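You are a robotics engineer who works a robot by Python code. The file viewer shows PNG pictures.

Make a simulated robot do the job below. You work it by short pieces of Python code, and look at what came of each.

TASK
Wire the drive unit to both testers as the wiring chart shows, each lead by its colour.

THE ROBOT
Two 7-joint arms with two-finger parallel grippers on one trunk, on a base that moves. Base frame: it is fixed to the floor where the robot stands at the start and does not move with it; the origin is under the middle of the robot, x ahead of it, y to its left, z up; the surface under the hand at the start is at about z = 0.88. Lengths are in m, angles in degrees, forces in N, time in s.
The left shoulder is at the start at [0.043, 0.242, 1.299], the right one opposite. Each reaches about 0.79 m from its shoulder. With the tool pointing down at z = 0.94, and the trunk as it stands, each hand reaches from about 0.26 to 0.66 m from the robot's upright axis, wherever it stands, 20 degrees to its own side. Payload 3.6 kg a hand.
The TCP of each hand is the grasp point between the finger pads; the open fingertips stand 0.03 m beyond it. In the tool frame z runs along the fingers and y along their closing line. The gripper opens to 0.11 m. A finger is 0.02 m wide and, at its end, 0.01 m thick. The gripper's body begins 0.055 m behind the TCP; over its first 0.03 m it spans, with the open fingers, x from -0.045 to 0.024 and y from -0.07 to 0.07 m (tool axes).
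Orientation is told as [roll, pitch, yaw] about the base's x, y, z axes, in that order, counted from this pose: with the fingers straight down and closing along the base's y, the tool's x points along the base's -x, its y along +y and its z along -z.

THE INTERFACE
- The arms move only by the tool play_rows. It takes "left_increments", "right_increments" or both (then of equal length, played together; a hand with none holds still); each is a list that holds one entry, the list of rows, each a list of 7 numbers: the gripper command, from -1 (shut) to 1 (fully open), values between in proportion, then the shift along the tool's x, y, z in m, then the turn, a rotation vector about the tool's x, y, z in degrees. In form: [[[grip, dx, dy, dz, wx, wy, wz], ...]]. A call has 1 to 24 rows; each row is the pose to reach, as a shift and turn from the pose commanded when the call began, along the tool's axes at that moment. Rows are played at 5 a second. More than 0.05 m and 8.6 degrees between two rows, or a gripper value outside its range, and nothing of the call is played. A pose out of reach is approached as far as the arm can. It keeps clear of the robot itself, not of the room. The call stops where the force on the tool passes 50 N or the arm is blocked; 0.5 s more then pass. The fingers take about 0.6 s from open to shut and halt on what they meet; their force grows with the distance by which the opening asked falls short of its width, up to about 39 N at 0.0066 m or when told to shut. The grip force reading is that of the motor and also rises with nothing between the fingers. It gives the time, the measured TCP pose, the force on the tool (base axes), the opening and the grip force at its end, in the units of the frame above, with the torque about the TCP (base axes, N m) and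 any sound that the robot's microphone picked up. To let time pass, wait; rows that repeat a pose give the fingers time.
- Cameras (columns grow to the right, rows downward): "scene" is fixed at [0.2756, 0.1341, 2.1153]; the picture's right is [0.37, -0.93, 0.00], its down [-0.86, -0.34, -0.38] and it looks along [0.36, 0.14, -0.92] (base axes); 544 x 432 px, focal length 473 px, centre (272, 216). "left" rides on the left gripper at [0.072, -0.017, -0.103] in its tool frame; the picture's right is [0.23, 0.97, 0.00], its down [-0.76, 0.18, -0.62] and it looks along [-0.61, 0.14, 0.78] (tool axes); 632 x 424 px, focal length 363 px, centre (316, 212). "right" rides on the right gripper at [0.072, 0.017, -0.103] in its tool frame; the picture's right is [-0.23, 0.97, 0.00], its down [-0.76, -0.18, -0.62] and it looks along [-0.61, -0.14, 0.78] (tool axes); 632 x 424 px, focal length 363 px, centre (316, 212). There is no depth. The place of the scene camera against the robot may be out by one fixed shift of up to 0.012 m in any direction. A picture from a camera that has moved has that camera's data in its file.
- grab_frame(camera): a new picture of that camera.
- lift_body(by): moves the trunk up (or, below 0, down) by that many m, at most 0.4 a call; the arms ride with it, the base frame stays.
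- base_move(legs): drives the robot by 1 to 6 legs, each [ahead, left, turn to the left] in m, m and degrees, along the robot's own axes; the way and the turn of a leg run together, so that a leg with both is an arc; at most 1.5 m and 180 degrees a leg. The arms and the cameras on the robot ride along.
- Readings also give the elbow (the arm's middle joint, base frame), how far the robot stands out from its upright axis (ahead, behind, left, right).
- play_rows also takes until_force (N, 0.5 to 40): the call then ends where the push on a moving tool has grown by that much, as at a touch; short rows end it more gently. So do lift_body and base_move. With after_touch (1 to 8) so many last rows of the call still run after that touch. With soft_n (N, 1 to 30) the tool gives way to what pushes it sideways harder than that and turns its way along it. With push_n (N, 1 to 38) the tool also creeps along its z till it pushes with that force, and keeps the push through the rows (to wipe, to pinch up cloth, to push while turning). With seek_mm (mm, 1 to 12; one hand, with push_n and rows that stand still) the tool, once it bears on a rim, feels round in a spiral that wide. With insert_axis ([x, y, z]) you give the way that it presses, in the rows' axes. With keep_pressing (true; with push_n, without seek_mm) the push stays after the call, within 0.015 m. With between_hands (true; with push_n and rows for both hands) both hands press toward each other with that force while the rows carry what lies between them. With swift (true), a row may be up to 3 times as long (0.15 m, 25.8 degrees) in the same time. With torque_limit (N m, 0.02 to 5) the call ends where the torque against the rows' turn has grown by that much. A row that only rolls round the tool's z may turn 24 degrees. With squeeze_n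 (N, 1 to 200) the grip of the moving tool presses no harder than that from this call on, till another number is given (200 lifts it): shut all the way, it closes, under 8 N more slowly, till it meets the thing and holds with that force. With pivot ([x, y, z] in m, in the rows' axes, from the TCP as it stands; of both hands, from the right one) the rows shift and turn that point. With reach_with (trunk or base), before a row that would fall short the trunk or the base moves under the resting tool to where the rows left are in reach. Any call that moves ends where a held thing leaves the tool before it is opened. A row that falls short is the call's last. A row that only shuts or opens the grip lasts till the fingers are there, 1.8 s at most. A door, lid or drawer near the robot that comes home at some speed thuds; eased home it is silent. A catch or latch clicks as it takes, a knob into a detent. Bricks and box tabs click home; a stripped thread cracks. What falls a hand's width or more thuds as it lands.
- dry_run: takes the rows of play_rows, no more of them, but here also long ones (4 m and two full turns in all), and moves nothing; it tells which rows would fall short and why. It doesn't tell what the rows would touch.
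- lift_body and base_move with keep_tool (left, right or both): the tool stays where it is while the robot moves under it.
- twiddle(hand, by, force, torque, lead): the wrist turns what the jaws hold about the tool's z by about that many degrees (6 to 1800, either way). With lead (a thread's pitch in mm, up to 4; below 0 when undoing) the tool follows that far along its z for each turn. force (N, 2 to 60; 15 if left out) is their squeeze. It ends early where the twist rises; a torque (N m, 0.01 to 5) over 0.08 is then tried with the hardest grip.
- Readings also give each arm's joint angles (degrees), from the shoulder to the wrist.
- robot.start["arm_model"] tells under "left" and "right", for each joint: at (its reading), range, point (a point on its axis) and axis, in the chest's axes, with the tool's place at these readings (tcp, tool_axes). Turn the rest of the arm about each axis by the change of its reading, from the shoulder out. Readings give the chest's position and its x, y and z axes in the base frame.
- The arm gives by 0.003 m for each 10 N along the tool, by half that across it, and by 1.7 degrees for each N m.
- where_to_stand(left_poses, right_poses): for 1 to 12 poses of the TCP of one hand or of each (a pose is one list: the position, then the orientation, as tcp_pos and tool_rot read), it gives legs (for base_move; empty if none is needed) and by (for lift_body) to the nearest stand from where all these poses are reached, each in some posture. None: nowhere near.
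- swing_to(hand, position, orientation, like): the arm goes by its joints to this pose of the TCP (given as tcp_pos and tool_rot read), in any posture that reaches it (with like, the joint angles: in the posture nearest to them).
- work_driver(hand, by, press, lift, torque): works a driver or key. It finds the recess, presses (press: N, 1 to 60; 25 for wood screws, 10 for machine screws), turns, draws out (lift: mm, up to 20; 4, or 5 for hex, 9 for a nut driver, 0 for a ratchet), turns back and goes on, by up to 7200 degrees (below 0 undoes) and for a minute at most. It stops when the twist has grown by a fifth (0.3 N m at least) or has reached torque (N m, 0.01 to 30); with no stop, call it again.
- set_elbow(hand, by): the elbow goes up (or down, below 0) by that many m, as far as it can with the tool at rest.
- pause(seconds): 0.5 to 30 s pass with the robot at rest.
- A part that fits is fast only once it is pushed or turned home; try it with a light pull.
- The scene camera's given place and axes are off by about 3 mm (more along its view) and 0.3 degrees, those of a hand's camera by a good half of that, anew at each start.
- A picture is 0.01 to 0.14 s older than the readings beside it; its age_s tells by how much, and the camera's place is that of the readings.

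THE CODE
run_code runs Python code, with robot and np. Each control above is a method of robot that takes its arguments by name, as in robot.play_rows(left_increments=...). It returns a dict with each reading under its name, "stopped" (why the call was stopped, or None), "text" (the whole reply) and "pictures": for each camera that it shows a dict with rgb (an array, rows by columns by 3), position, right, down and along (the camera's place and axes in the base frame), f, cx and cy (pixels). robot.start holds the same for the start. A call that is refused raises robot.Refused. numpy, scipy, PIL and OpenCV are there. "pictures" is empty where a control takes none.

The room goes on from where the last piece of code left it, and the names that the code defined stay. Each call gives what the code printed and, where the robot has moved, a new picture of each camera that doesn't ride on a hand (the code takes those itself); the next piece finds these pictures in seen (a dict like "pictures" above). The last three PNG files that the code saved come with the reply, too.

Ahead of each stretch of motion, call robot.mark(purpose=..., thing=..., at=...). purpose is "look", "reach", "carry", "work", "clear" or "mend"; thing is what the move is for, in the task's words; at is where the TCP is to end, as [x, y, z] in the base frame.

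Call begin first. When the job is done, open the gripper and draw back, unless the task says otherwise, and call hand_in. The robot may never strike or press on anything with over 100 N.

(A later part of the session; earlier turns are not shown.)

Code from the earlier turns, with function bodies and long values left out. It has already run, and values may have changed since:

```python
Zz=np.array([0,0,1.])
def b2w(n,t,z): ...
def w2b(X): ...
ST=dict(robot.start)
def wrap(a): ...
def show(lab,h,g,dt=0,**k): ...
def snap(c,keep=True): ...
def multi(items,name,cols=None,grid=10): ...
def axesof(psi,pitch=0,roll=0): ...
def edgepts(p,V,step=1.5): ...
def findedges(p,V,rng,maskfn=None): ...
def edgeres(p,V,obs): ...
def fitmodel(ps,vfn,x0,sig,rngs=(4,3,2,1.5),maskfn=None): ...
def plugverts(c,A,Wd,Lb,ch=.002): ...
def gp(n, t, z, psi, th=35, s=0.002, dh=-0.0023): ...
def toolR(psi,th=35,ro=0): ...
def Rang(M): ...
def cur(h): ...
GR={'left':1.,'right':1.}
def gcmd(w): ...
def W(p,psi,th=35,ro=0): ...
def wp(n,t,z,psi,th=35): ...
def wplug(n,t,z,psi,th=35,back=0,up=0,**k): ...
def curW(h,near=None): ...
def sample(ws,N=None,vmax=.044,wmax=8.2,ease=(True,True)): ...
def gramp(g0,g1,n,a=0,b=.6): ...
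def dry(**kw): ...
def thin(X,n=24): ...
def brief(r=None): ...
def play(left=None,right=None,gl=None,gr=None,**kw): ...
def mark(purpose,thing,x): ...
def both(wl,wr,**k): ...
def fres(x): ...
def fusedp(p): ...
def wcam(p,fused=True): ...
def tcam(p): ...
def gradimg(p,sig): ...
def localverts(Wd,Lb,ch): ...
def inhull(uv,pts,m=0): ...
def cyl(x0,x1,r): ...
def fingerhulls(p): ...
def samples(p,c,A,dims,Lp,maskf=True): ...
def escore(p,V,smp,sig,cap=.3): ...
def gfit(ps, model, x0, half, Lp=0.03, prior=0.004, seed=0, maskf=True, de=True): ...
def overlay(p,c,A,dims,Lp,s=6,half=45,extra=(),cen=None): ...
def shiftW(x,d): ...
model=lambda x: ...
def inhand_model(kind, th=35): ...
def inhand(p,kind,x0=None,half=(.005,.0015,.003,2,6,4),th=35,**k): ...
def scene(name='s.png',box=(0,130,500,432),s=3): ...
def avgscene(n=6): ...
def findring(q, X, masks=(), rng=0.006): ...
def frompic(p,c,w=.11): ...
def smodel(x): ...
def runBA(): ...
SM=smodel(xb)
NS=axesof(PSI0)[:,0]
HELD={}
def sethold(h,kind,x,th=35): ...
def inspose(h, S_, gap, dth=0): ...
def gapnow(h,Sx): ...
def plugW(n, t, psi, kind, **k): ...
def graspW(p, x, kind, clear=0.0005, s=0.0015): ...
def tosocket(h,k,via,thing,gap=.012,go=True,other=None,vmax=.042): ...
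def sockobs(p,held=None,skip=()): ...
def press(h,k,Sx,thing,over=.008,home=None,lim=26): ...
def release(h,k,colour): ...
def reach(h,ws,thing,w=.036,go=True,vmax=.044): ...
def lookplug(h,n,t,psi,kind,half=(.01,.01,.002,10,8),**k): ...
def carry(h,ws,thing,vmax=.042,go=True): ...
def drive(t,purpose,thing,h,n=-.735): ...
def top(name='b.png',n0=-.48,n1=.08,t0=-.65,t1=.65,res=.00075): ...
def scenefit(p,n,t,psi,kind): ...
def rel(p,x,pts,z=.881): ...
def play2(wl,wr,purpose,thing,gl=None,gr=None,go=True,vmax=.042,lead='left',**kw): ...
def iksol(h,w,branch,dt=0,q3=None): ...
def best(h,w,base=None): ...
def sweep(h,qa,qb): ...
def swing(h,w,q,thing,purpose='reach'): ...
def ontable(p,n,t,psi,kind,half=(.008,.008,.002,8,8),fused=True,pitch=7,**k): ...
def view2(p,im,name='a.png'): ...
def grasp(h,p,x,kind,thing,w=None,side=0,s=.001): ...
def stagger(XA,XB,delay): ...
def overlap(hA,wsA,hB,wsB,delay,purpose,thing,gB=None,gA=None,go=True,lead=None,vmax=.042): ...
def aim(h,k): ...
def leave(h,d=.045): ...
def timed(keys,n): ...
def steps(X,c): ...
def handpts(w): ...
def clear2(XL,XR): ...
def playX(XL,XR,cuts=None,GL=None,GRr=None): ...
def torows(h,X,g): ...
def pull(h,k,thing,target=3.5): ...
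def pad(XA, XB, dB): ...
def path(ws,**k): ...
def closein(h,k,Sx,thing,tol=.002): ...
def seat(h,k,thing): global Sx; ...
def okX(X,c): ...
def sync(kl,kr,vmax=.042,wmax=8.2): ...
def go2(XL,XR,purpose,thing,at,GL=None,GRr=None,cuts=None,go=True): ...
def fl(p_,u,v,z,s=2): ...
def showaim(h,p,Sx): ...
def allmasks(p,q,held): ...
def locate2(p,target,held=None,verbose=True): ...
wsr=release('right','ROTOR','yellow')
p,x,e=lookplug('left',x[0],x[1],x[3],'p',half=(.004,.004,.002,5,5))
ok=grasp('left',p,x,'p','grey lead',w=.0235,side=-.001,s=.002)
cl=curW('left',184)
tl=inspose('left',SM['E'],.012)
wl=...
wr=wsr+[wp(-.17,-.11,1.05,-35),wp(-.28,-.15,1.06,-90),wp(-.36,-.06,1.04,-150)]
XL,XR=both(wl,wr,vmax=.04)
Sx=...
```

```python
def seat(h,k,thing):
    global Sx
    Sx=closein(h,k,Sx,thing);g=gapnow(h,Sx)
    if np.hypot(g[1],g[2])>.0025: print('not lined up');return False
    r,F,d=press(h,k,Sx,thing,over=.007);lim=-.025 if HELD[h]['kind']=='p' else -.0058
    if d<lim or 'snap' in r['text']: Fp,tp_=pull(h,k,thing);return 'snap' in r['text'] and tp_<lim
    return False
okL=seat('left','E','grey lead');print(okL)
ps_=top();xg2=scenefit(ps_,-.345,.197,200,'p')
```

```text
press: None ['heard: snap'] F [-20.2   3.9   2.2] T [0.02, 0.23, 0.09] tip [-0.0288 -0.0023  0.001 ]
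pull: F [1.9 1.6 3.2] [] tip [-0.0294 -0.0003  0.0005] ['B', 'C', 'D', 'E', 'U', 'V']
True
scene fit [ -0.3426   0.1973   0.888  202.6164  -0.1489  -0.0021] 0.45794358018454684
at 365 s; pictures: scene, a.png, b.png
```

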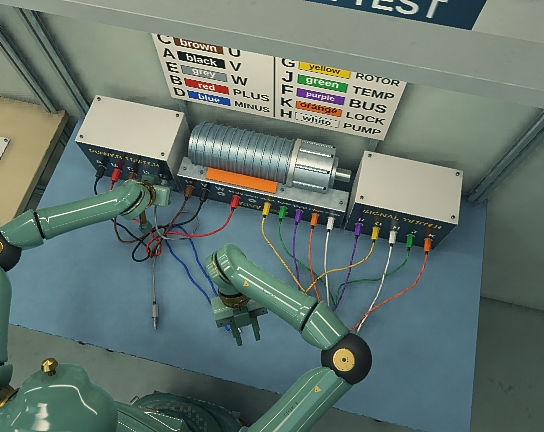

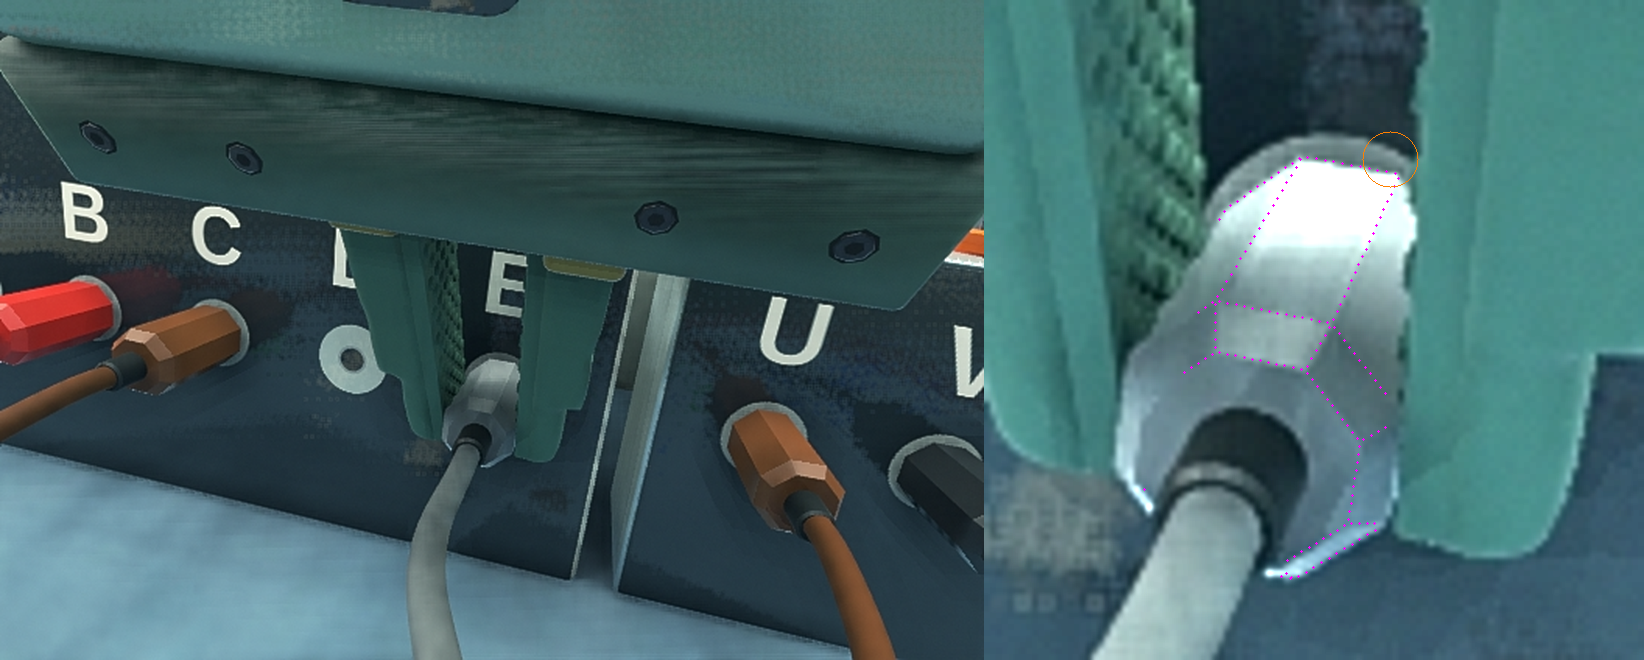

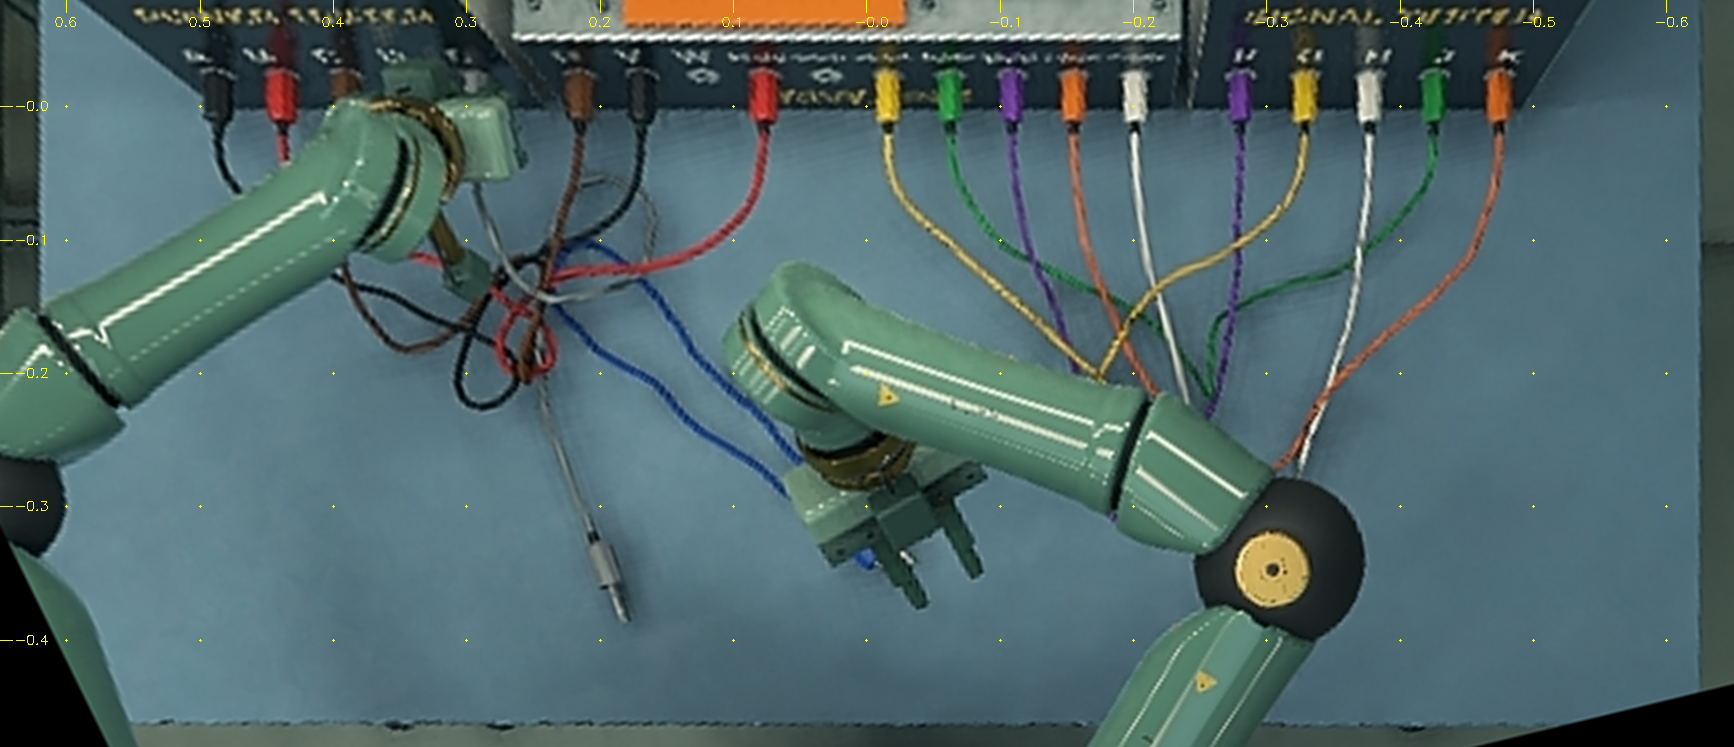

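```python
ws=release('left','E','grey')
cr=curW('right',-150);pre=plugW(-.345,.197,-158.5,'p',back=.022,up=.016)
wl=ws+[wp(-.16,.38,1.05,15),wp(-.24,.50,1.06,50)]
wr=[cr,shiftW(plugW(-.35,.13,-156,'p',back=.03),Zz*.05),pre]
XL,XR=pad(path(wl,vmax=.042),path(wr,vmax=.036),3)
if go2(XL,XR,'reach','grey lead',pre):
    p,x,e=lookplug('right',-.345,.197,-158.5,'p');print(dry(right=[graspW(p,x,'p',clear=-.004)]))
```

```text
13 min clearance 0.079 at 12, max plug distance 0.493
every row is in reach
  > left joints allow a turn about the tool's z of: [70.0, -300.0]
  > right joints allow a turn about the tool's z of: [190.0, -170.0]
left tcp [-0.2383  0.5007  1.0592] ang [49.6 34.8 -0.1] F [ 0.6 -0.8 -0.3] w 0.0309 gf 0.0 q [ 147   58 -128  122 -138  110 -108] elb [-0.5   0.63  1.25]
right tcp [-0.318   0.2074  0.9449] ang [-158.    35.1    0.3] F [-1.1  0.1 -0.9] w 0.0305 gf 0.0 q [ 103  -11  -99   60 -107  134    1] elb [-0.34 -0.01  1.13]
t 368.9 base [-0.7299  0.1416] 7.9 chest z 1.1359
plug [  -0.3451    0.1961    0.8882 -159.1553   -0.15      0.0008] 0.3785305189778734
every row is in reach
at 369 s; pictures: scene, a.png
```

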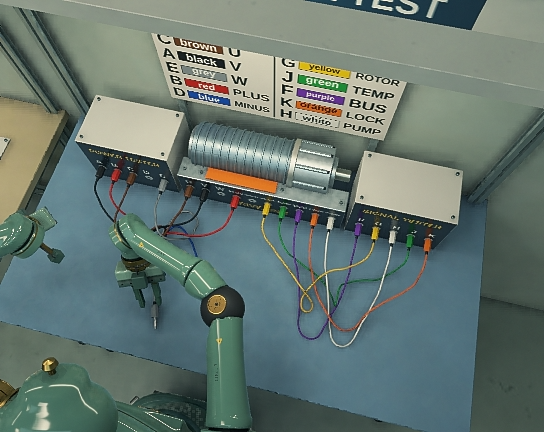

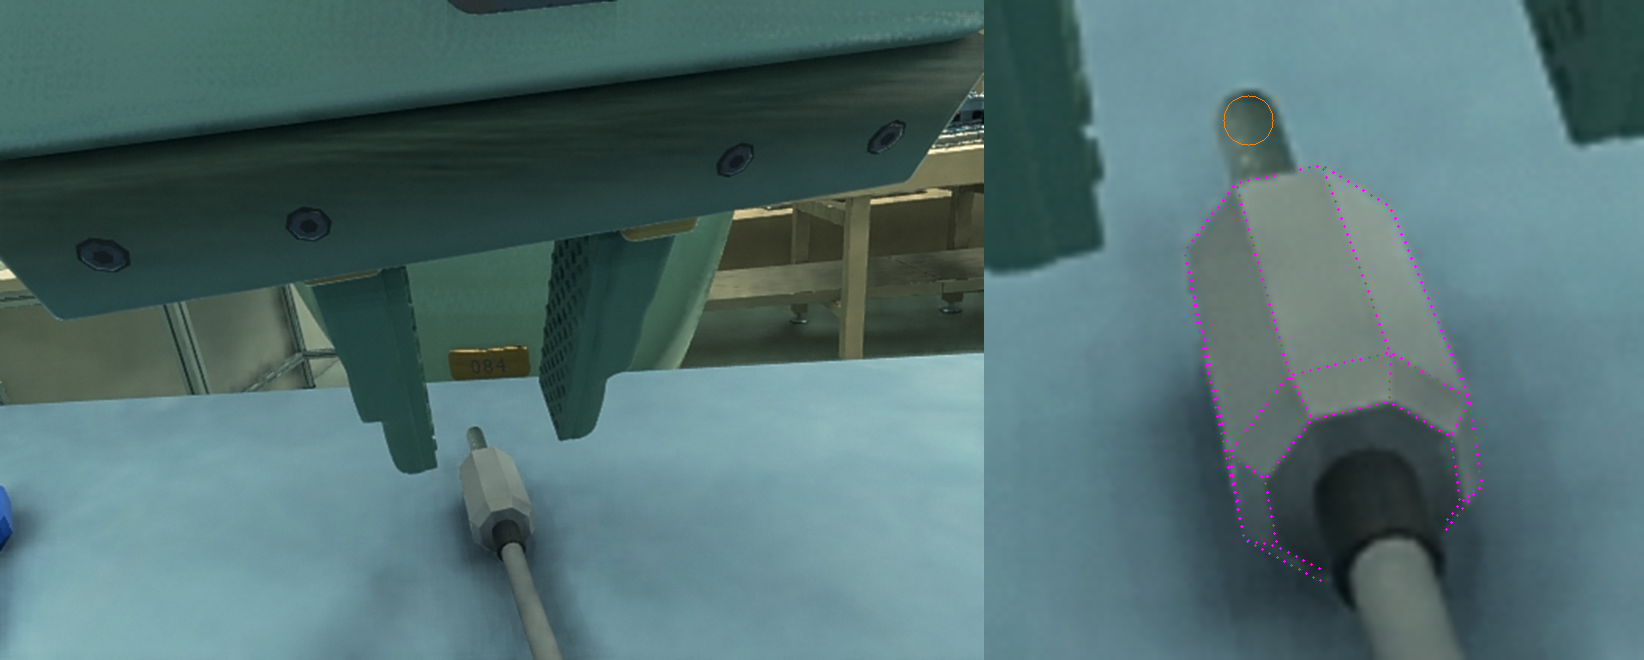

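```python
ok=grasp('right',p,x,'p','grey lead');print(ok)
cr=curW('right',-159);cl=curW('left',50);tr=inspose('right',SM['W'],.012)
wr=[cr,shiftW(cr,Zz*.045),wplug(-.285,.135,.99,-105),wplug(-.20,.095,1.01,-50),wplug(-.125,.105,.995,-7),shiftW(tr,-NS*.016+Zz*.022),tr]
wl=[cl,wp(-.30,.50,1.07,100),wp(-.36,.42,1.05,185)]
XR,XL=pad(path(wr,vmax=.04),path(wl,vmax=.04),5)
if ok and go2(XL,XR,'carry','grey lead to W',tr):
    Sx=aim('right','W');ps_=top()
```

```text
down: F [ 0.6 -0.1  1.7] z 0.9105 above aim 0.0000 stopped in row 9 (ri
  > right joints allow a turn about the tool's z of: [180.0, -180.0]
left tcp [-0.2384  0.5007  1.0593] ang [49.6 34.8 -0.1] F [0.6 0.1 0.1] w 0.0309 gf 0.0 q [ 147   58 -128  122 -138  110 -109] elb [-0.5   0.63  1.25]
right tcp [-0.3313  0.2022  0.9109] ang [-159.5   35.    -0.1] F [0.7 0.1 0.1] w 0.0167 gf 38.7 q [  98   -9  -98   65 -108  129    8] elb [-0.34 -0.02  1.11]
t 372.2 base [-0.7299  0.1416] 7.9 chest z 1.1359
in hand [-0.0023  0.      0.003   0.088   0.5819 -1.4395] 0.3386577885520751
True
24 min clearance -0.012 at 10, max plug distance 0.452
every row is in reach
  > left joints allow a turn about the tool's z of: [170.0, -170.0]
  > right joints allow a turn about the tool's z of: [320.0, -60.0]
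left tcp [-0.3607  0.4198  1.0508] ang [-174.9   35.     0.3] F [0.8 0.2 0.3] w 0.0309 gf 0.1 q [ 124   57 -106  108 -102  140    5] elb [-0.46  0.63  1.2 ]
right tcp [-0.075   0.1107  0.9618] ang [ 0.1 34.8  0. ] F [-0.1 -0.1 -0.3] w 0.0167 gf 39.6 q [ 115    9 -114   78 -127   71 -122] elb [-0.34 -0.12  1.2 ]
t 377.6 base [-0.7299  0.1415] 7.9 chest z 1.1363
in hand [-0.0024  0.      0.0029 -1.0795  0.6138 -0.8093] 0.4556571785252021
arcs {'U': 19, 'V': 10, 'W': 28, 'PLUS': 0, 'MINUS': 72, 'ROTOR': 31} shift [ 0.0001 -0.0004  0.0011] rms 0.67
tip offset [ 0.0116  0.0017 -0.0009]
at 378 s; pictures: scene, a.png, r.png, b.png
```

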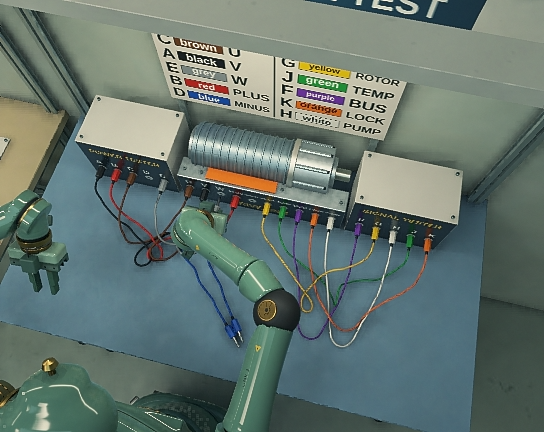

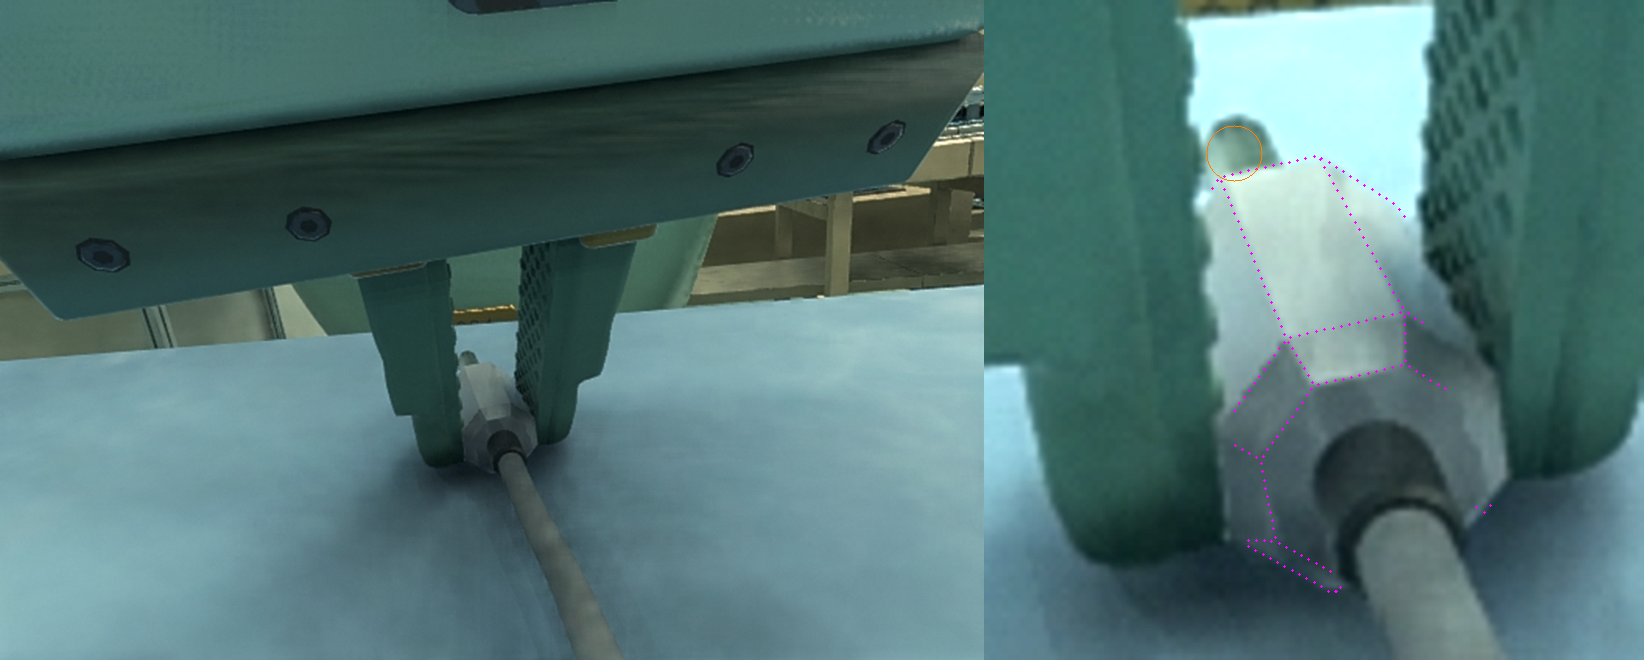

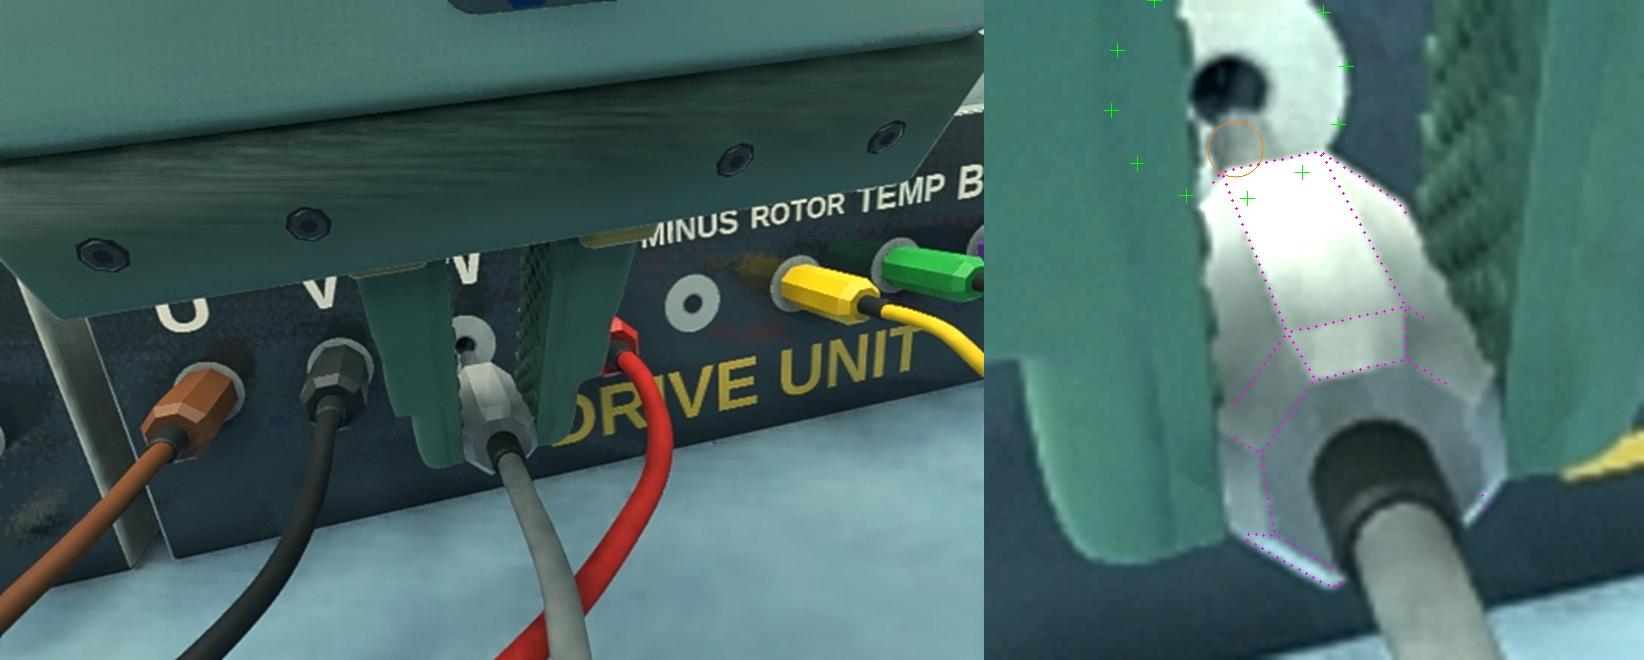

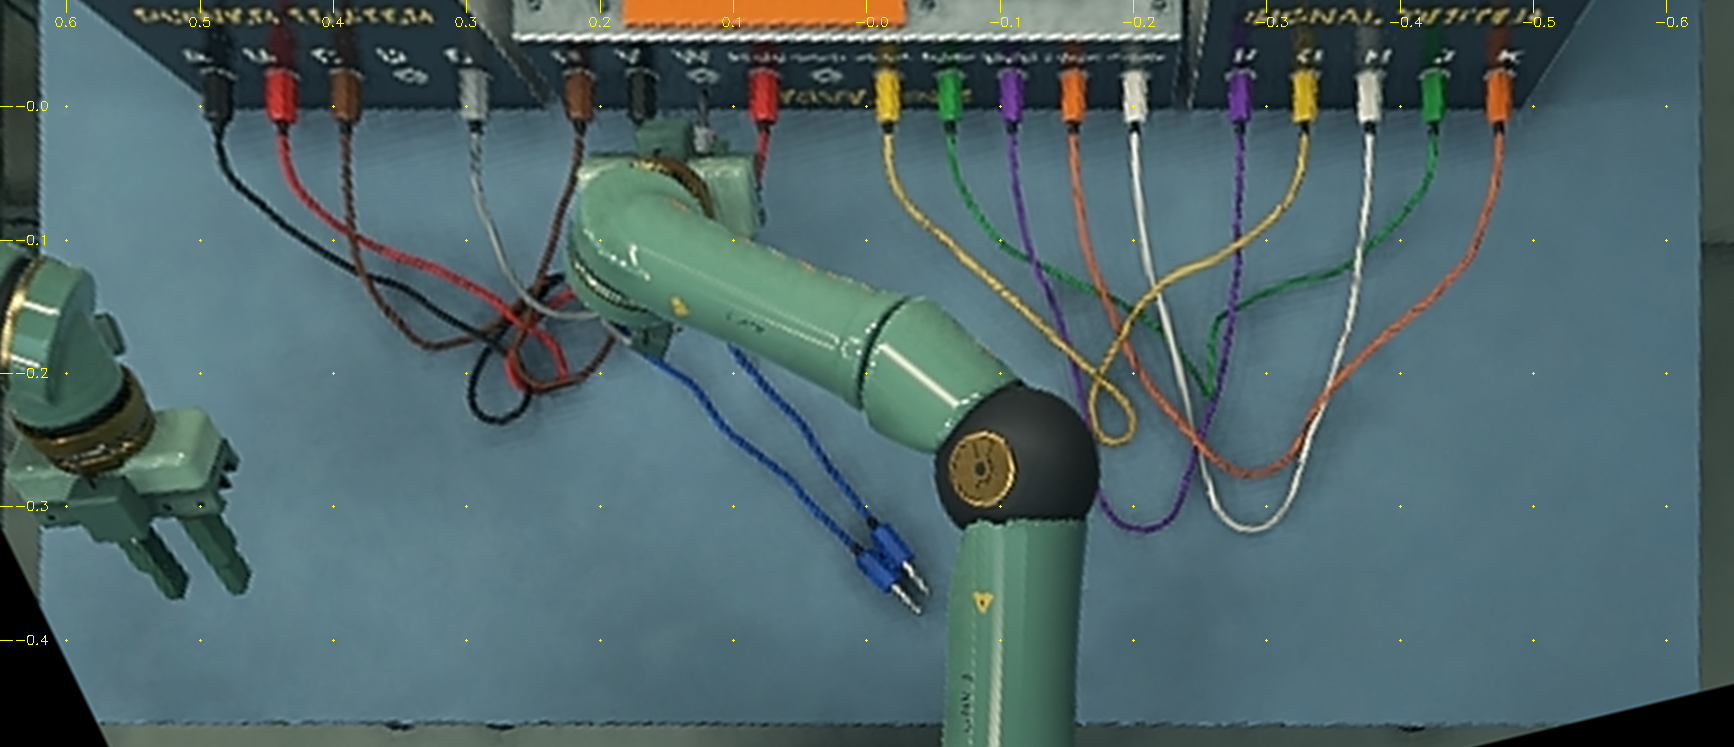

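```python
okR=seat('right','W','grey lead');print(okR)
ps_=top();xb1=scenefit(ps_,-.35,-.008,220,'p');xb2=scenefit(ps_,-.332,-.02,216,'p')
```

```text
press: None ['heard: snap'] F [-19.9  -0.9   3.2] T [-0.05, 0.24, 0.05] tip [-0.0275  0.0007  0.0009]
pull: F [4.9 2.9 0.6] [] tip [-0.0282  0.0004  0.0006] ['U', 'V', 'W', 'PLUS', 'MINUS', 'ROTOR']
True
scene fit [ -0.3474  -0.0089   0.888  228.4561  -0.1016  -0.0041] 0.6609618054857658
scene fit [ -0.3297  -0.0192   0.888  218.85     0.1263  -0.0023] 0.6501853621396161
at 382 s; pictures: scene, a.png, b.png
```

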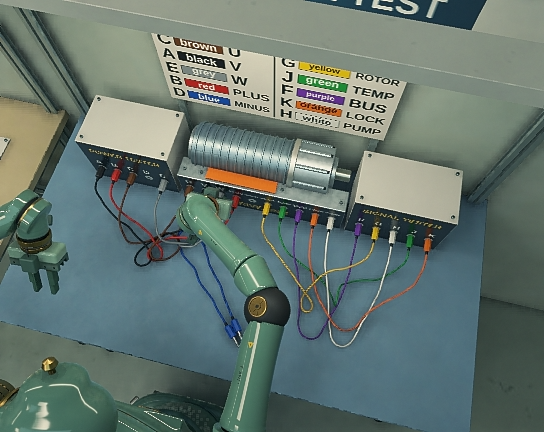

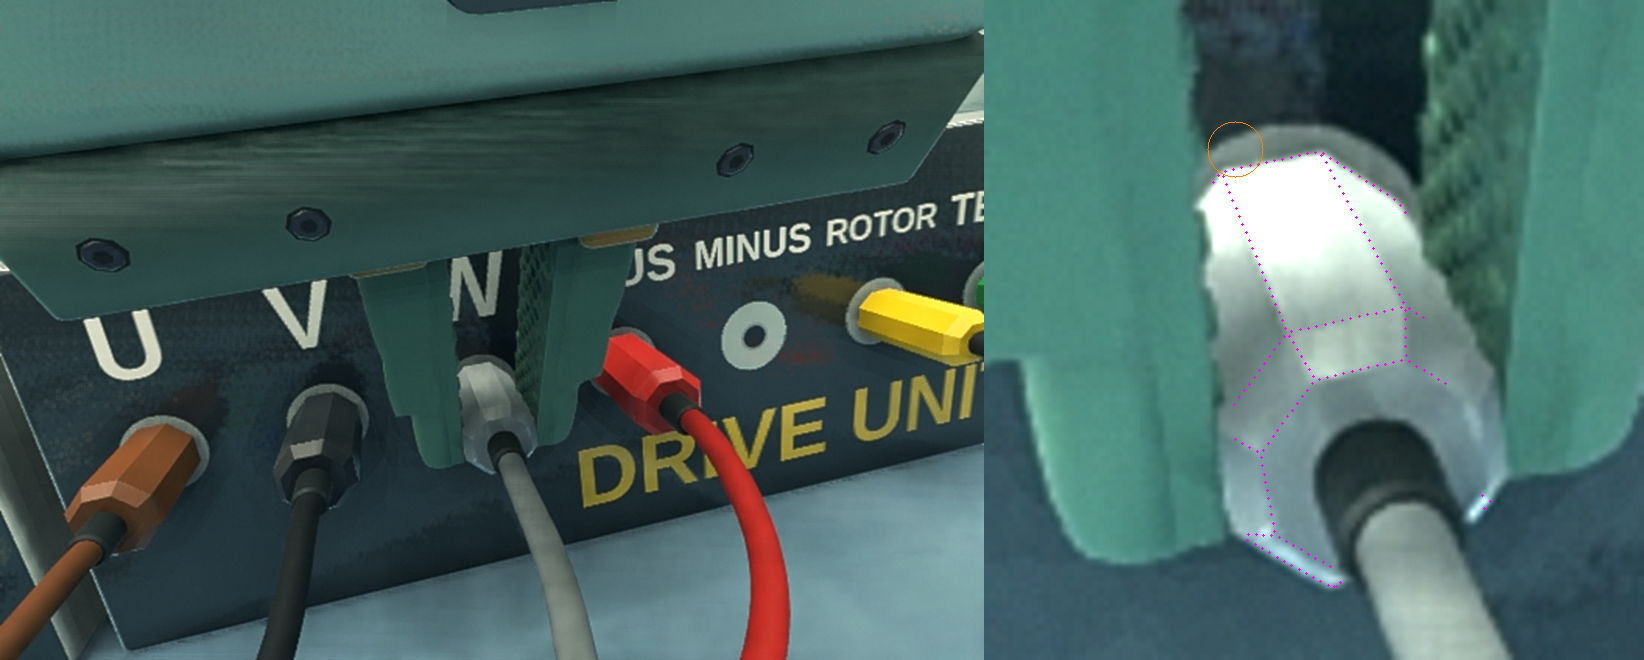

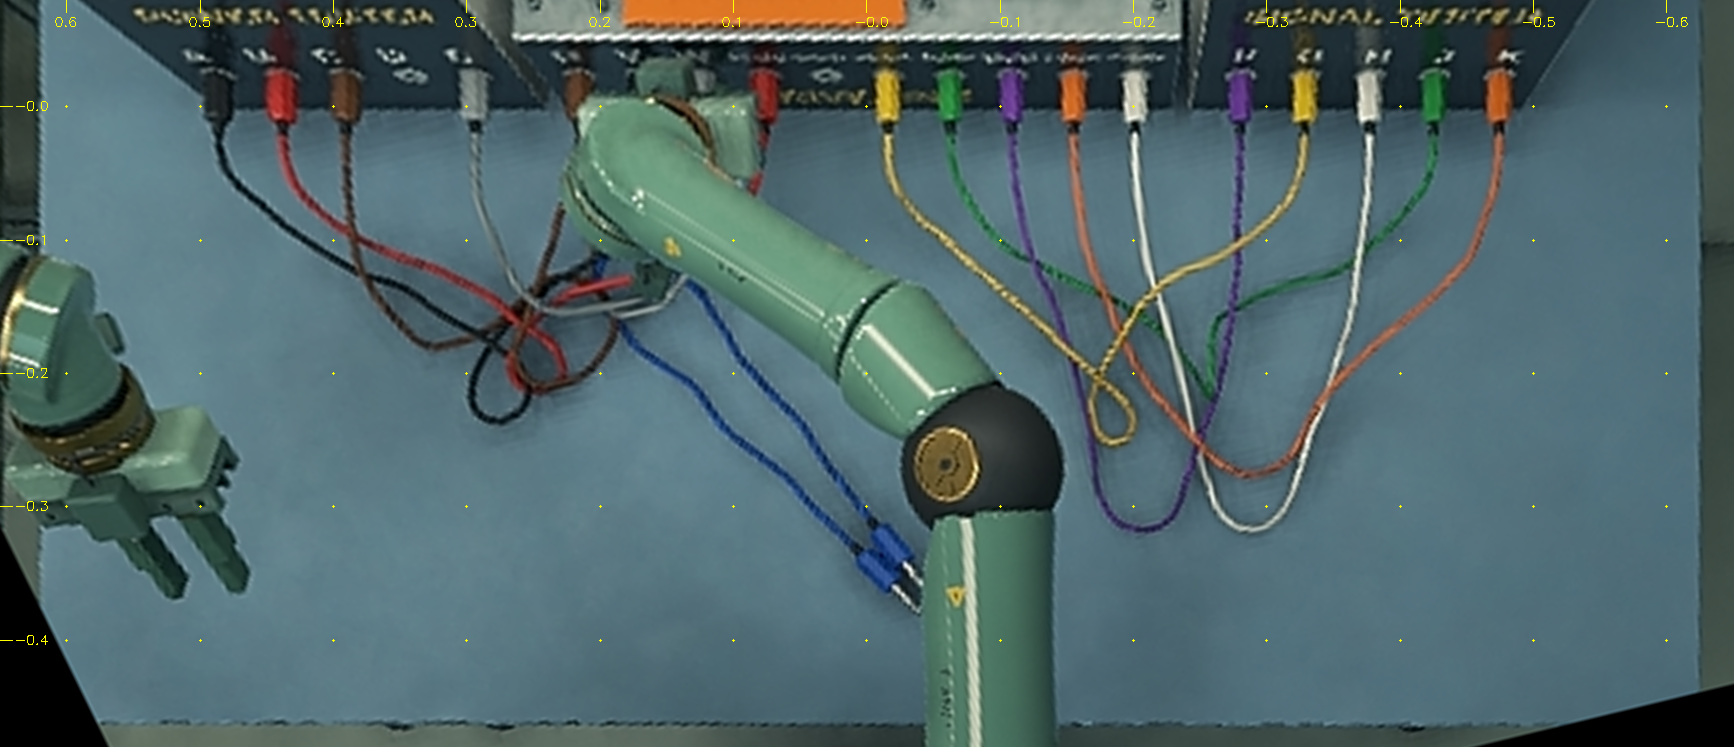

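```python
ws=release('right','W','grey')
cl=curW('left',185);pre=plugW(-.349,-.009,226,'p',back=.016,up=.021)
wr=ws+[wp(-.15,-.03,1.05,-12),wp(-.23,-.21,1.06,-55)]
wl=[cl,wp(-.36,.17,1.03,210),pre]
XR,XL=pad(path(wr,vmax=.042),path(wl,vmax=.04),4)
print(clear2(XL,XR))
GL=gramp(GR['left'],gcmd(.0225),len(XL),.4,.7)
if float(clear2(XL,XR).split()[2])>.02 and go2(XL,XR,'reach','blue lead',pre,GL=GL):
    p,x,e=lookplug('left',-.349,-.009,226,'p',half=(.006,.006,.002,10,8))
    x2,e2,im2=ontable(p,-.331,-.019,219,'p',(.006,.006,.002,10,8));print(x2,e2)
    A=axesof(x[3]);print('twin in frame',(b2w(*x2[:3])-b2w(*x[:3]))@A,x2[3]-x[3])
```

```text
min clearance 0.087 at 16, max plug distance 0.472
17 min clearance 0.087 at 16, max plug distance 0.472
every row is in reach
  > left joints allow a turn about the tool's z of: [270.0, -70.0]
  > right joints allow a turn about the tool's z of: [290.0, -70.0]
left tcp [-0.3291  0.0093  0.9457] ang [-133.9   34.8   -0.2] F [ 0.3 -0.6 -0.1] w 0.0229 gf 0.1 q [ 95   2 -88  83 -92  85  98] elb [-0.33  0.37  1.1 ]
right tcp [-0.2299 -0.2115  1.0601] ang [-55.   34.7  -0.1] F [ 0.1  0.4 -0.2] w 0.031 gf 0.0 q [ 146   53 -129  118 -136  110 -104] elb [-0.48 -0.34  1.26]
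t 387.0 base [-0.7299  0.1416] 7.9 chest z 1.1352
plug [ -0.3504  -0.0098   0.8881 226.1044   0.9005  -0.3355] 0.5707779741877513
[ -0.3324  -0.0197   0.8882 219.2379  -0.3169  -0.6098] 0.5848589488958684
twin in frame [-0.0054  0.0198  0.0001] -6.866470657151922
at 387 s; pictures: scene, a.png
```

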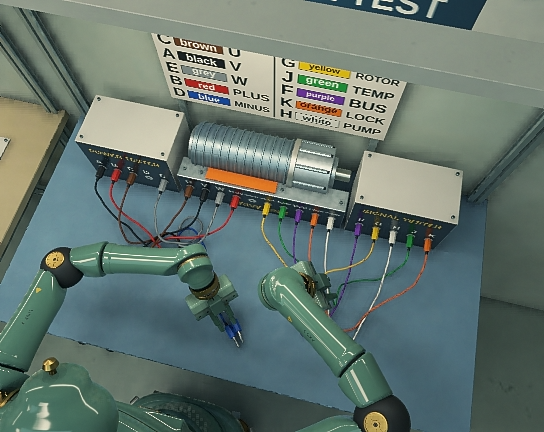

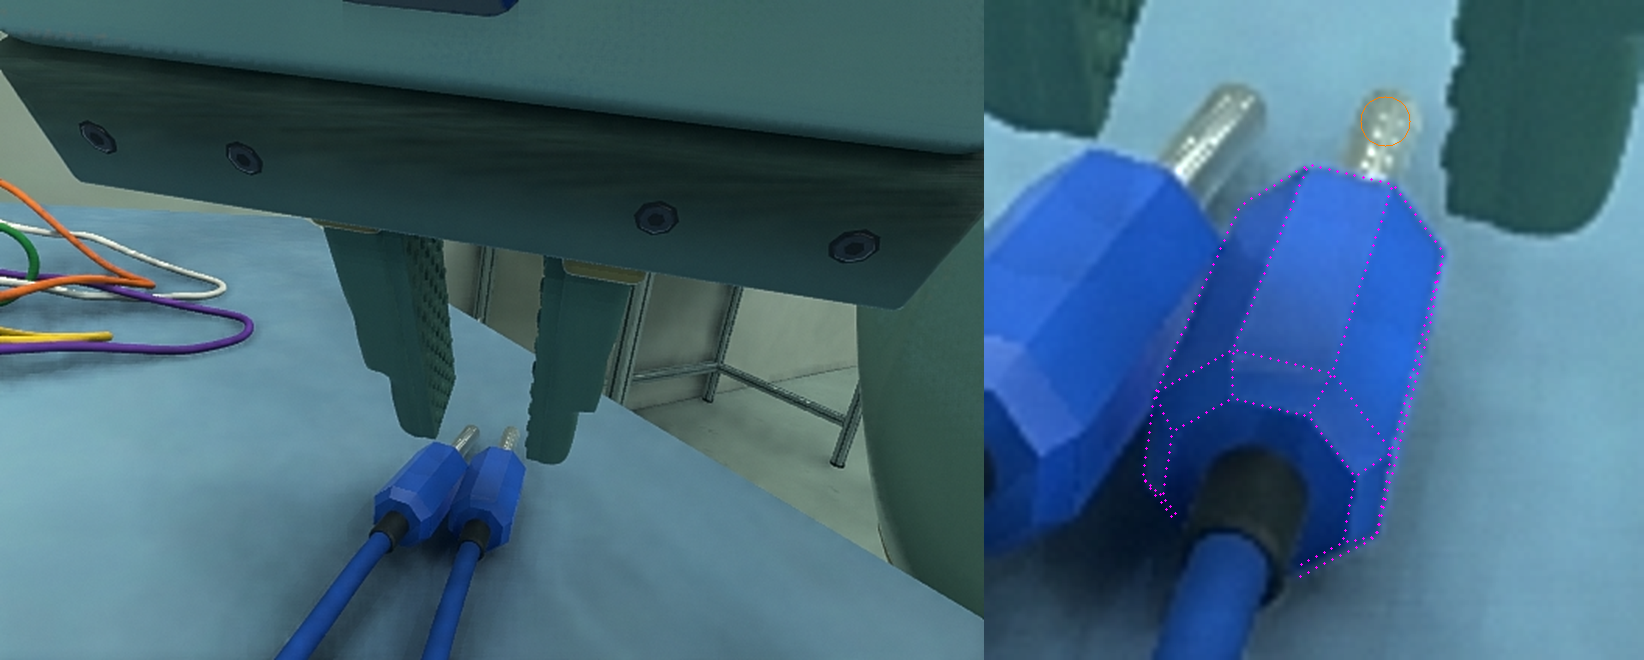

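```python
g=graspW(p,x,'p',clear=0,s=.001);A=axesof(x[3]);a=shiftW(g,-A[:,1]*.004)
mark('reach','blue lead',g)
X=np.vstack([sample([curW('left',g[3]),shiftW(a,Zz*.0215)],vmax=.009,ease=(False,False)),[shiftW(a,Zz*h) for h in (.019,.017,.0155,.014,.0125,.011)]])
r=play(left=X,until_force=2.2);print(r['stopped'],ST['left_ft_force'],'above grasp',ST['left_tcp_pos'][2]-g[2])
if ST['left_tcp_pos'][2]-g[2]<.0175:
    r=play(left=[shiftW(curW('left'),Zz*.0007)],gl=gcmd(.046))
p,x,e=lookplug('left',*x[[0,1,3]],'p',half=(.004,.004,.002,5,8))
c2=b2w(*x2[:3])+A[:,1]*.011;c2=w2b(c2)
x2,e2,im2=ontable(p,c2[0],c2[1],x2[3],'p',(.008,.008,.002,12,22));print(x2,e2)
A=axesof(x[3]);print('twin in frame',(b2w(*x2[:3])-b2w(*x[:3]))@A,x2[3]-x[3])
```

```text
stopped in row 6 (left hand): the force on the tool changed by as much as was asked; the commanded pose now lies on the row's line, as far along as the tool got [0.8, -0.2, -0.1] above grasp 0.017342910382426302
plug [ -0.3501  -0.0091   0.8879 225.7942   0.1904  -0.2773] 0.5712558216294825
[ -0.3296  -0.0227   0.8886 219.2842 -16.4984  -0.3512] 0.602176790093596
twin in frame [-0.0045  0.0242  0.0006] -6.509988606268536
at 390 s; pictures: scene, a.png
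```

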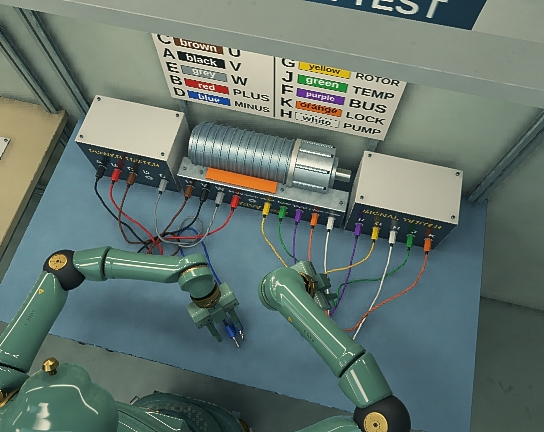

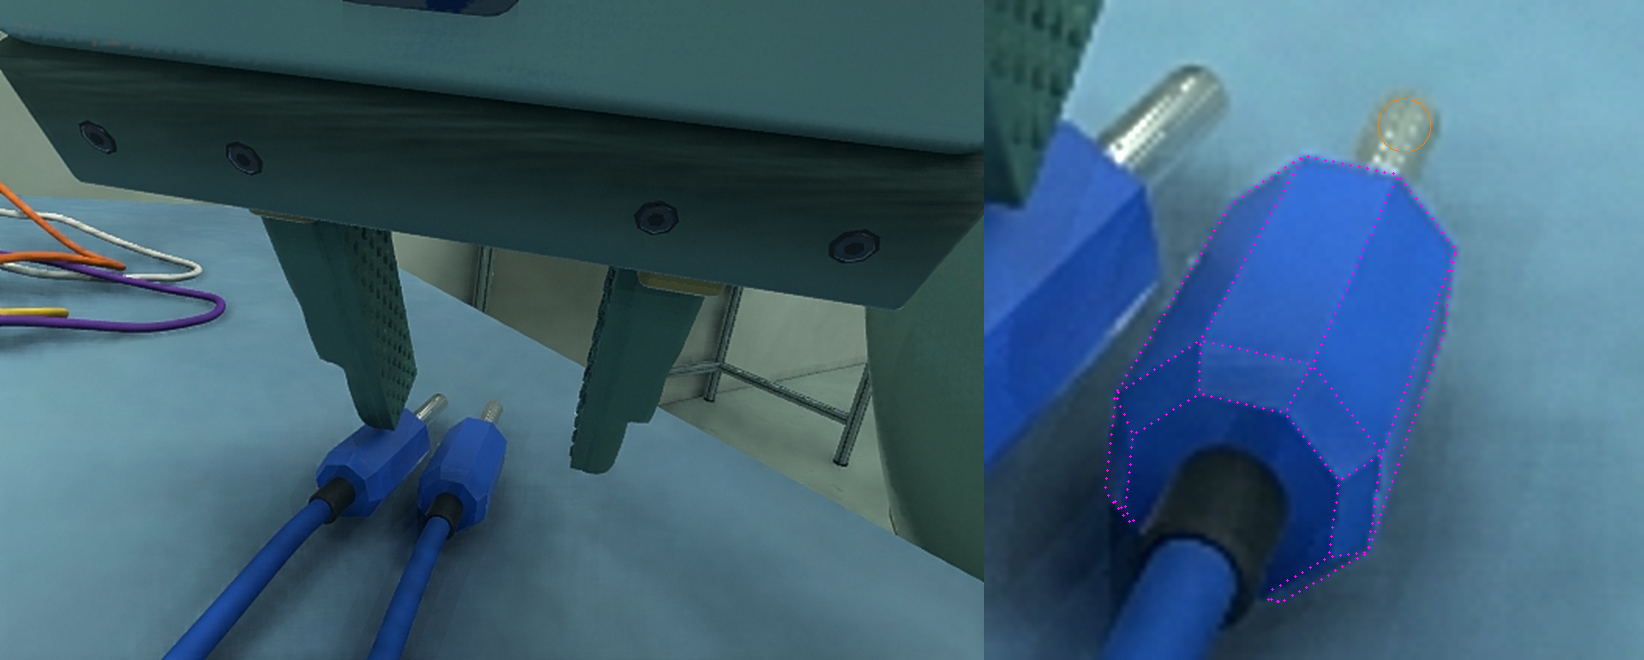

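```python
g=graspW(p,x,'p',clear=0,s=.001);A=axesof(x[3]);c0=curW('left',g[3])
b=shiftW(g,-A[:,0]*.034-A[:,1]*.004)
mark('mend','blue lead',b)
X=[shiftW(c0,Zz*.004),shiftW(c0,Zz*.005-A[:,0]*.012),shiftW(b,Zz*.022+A[:,0]*.006),shiftW(b,Zz*.019)]
r=play(left=X,gl=[GR['left'],gcmd(.0225),gcmd(.0225),gcmd(.0225)]);brief(r)
p,x,e=lookplug('left',*x[[0,1,3]],'p',half=(.004,.004,.002,5,8))
x2,e2,im2=ontable(p,-.3315,-.0205,219,'p',(.005,.005,.002,8,15));A=axesof(x[3]);print('twin in frame',(b2w(*x2[:3])-b2w(*x[:3]))@A,x2[3]-x[3])
p_,M_=cur('left');print('tip in frame',(p_+M_[:,2]*.03-b2w(*x[:3]))@A)
```

```text
> left joints allow a turn about the tool's z of: [260.0, -80.0]
left tcp [-0.3174  0.0306  0.928 ] ang [-134.1   34.9   -0.2] F [ 0.9 -0.3 -0.3] w 0.0226 gf 0.0 q [ 94   6 -89  84 -92  84  94] elb [-0.33  0.38  1.09]
right tcp [-0.2299 -0.2116  1.06  ] ang [-55.   34.7  -0.1] F [ 0.1 -0.2  0.3] w 0.031 gf 0.0 q [ 146   53 -129  118 -136  110 -104] elb [-0.48 -0.34  1.26]
t 390.8 base [-0.7299  0.1415] 7.9 chest z 1.1352
plug [ -0.3512  -0.0095   0.8881 225.7326   0.367   -0.1593] 0.5840937171476921
twin in frame [-0.0055  0.0209  0.0005] -5.995016079082802
tip in frame [-0.0351 -0.0038  0.0152]
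at 391 s; pictures: scene, a.png
```

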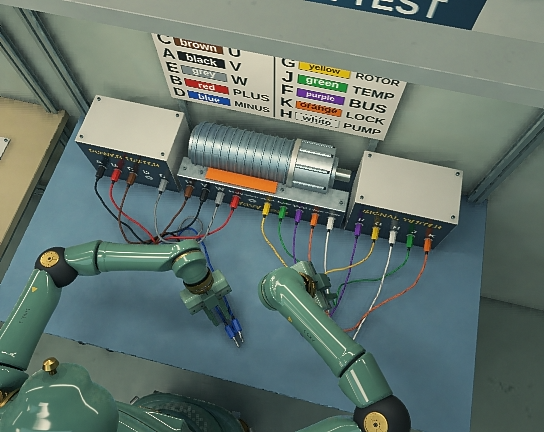

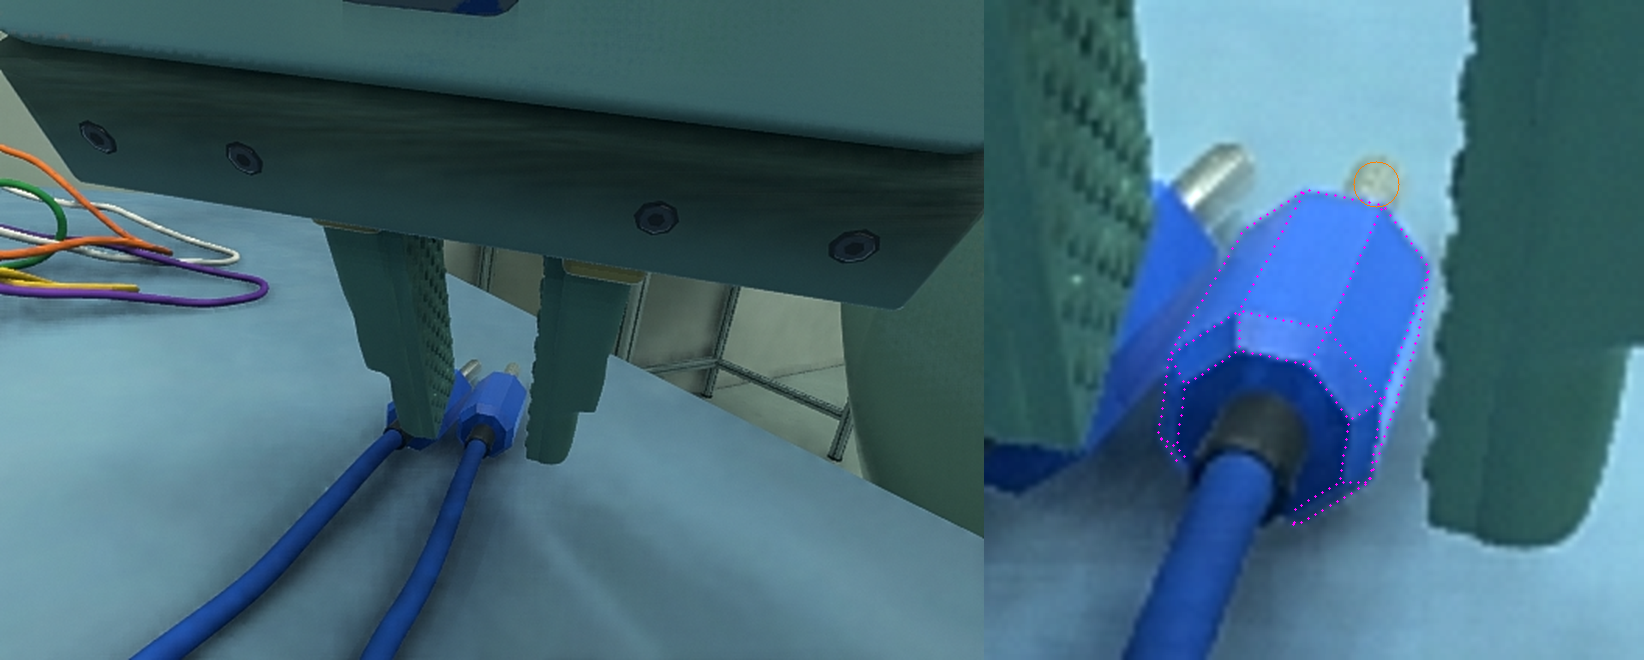

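```python
g=graspW(p,x,'p',clear=0,s=.001);A=axesof(x[3]);b=shiftW(g,-A[:,0]*.035-A[:,1]*.004)
r=play(left=[shiftW(b,Zz*h) for h in (.011,.005,.002)],until_force=4);print(r['stopped'],ST['left_ft_force'],'above grasp',ST['left_tcp_pos'][2]-g[2])
if ST['left_tcp_pos'][2]-g[2]<.0045:
    r=play(left=[curW('left')]*4,gl=[gcmd(w) for w in (.034,.046,.057,.068)])
p,x,e=lookplug('left',*x[[0,1,3]],'p',half=(.005,.005,.002,8,8))
ps_=top()
```

```text
None [0.0, 0.0, -0.4] above grasp 0.002776805736065646
plug [ -0.3505  -0.0102   0.8881 225.9714   0.3571  -0.0403] 0.6085661894599452
at 394 s; pictures: scene, a.png, b.png
```

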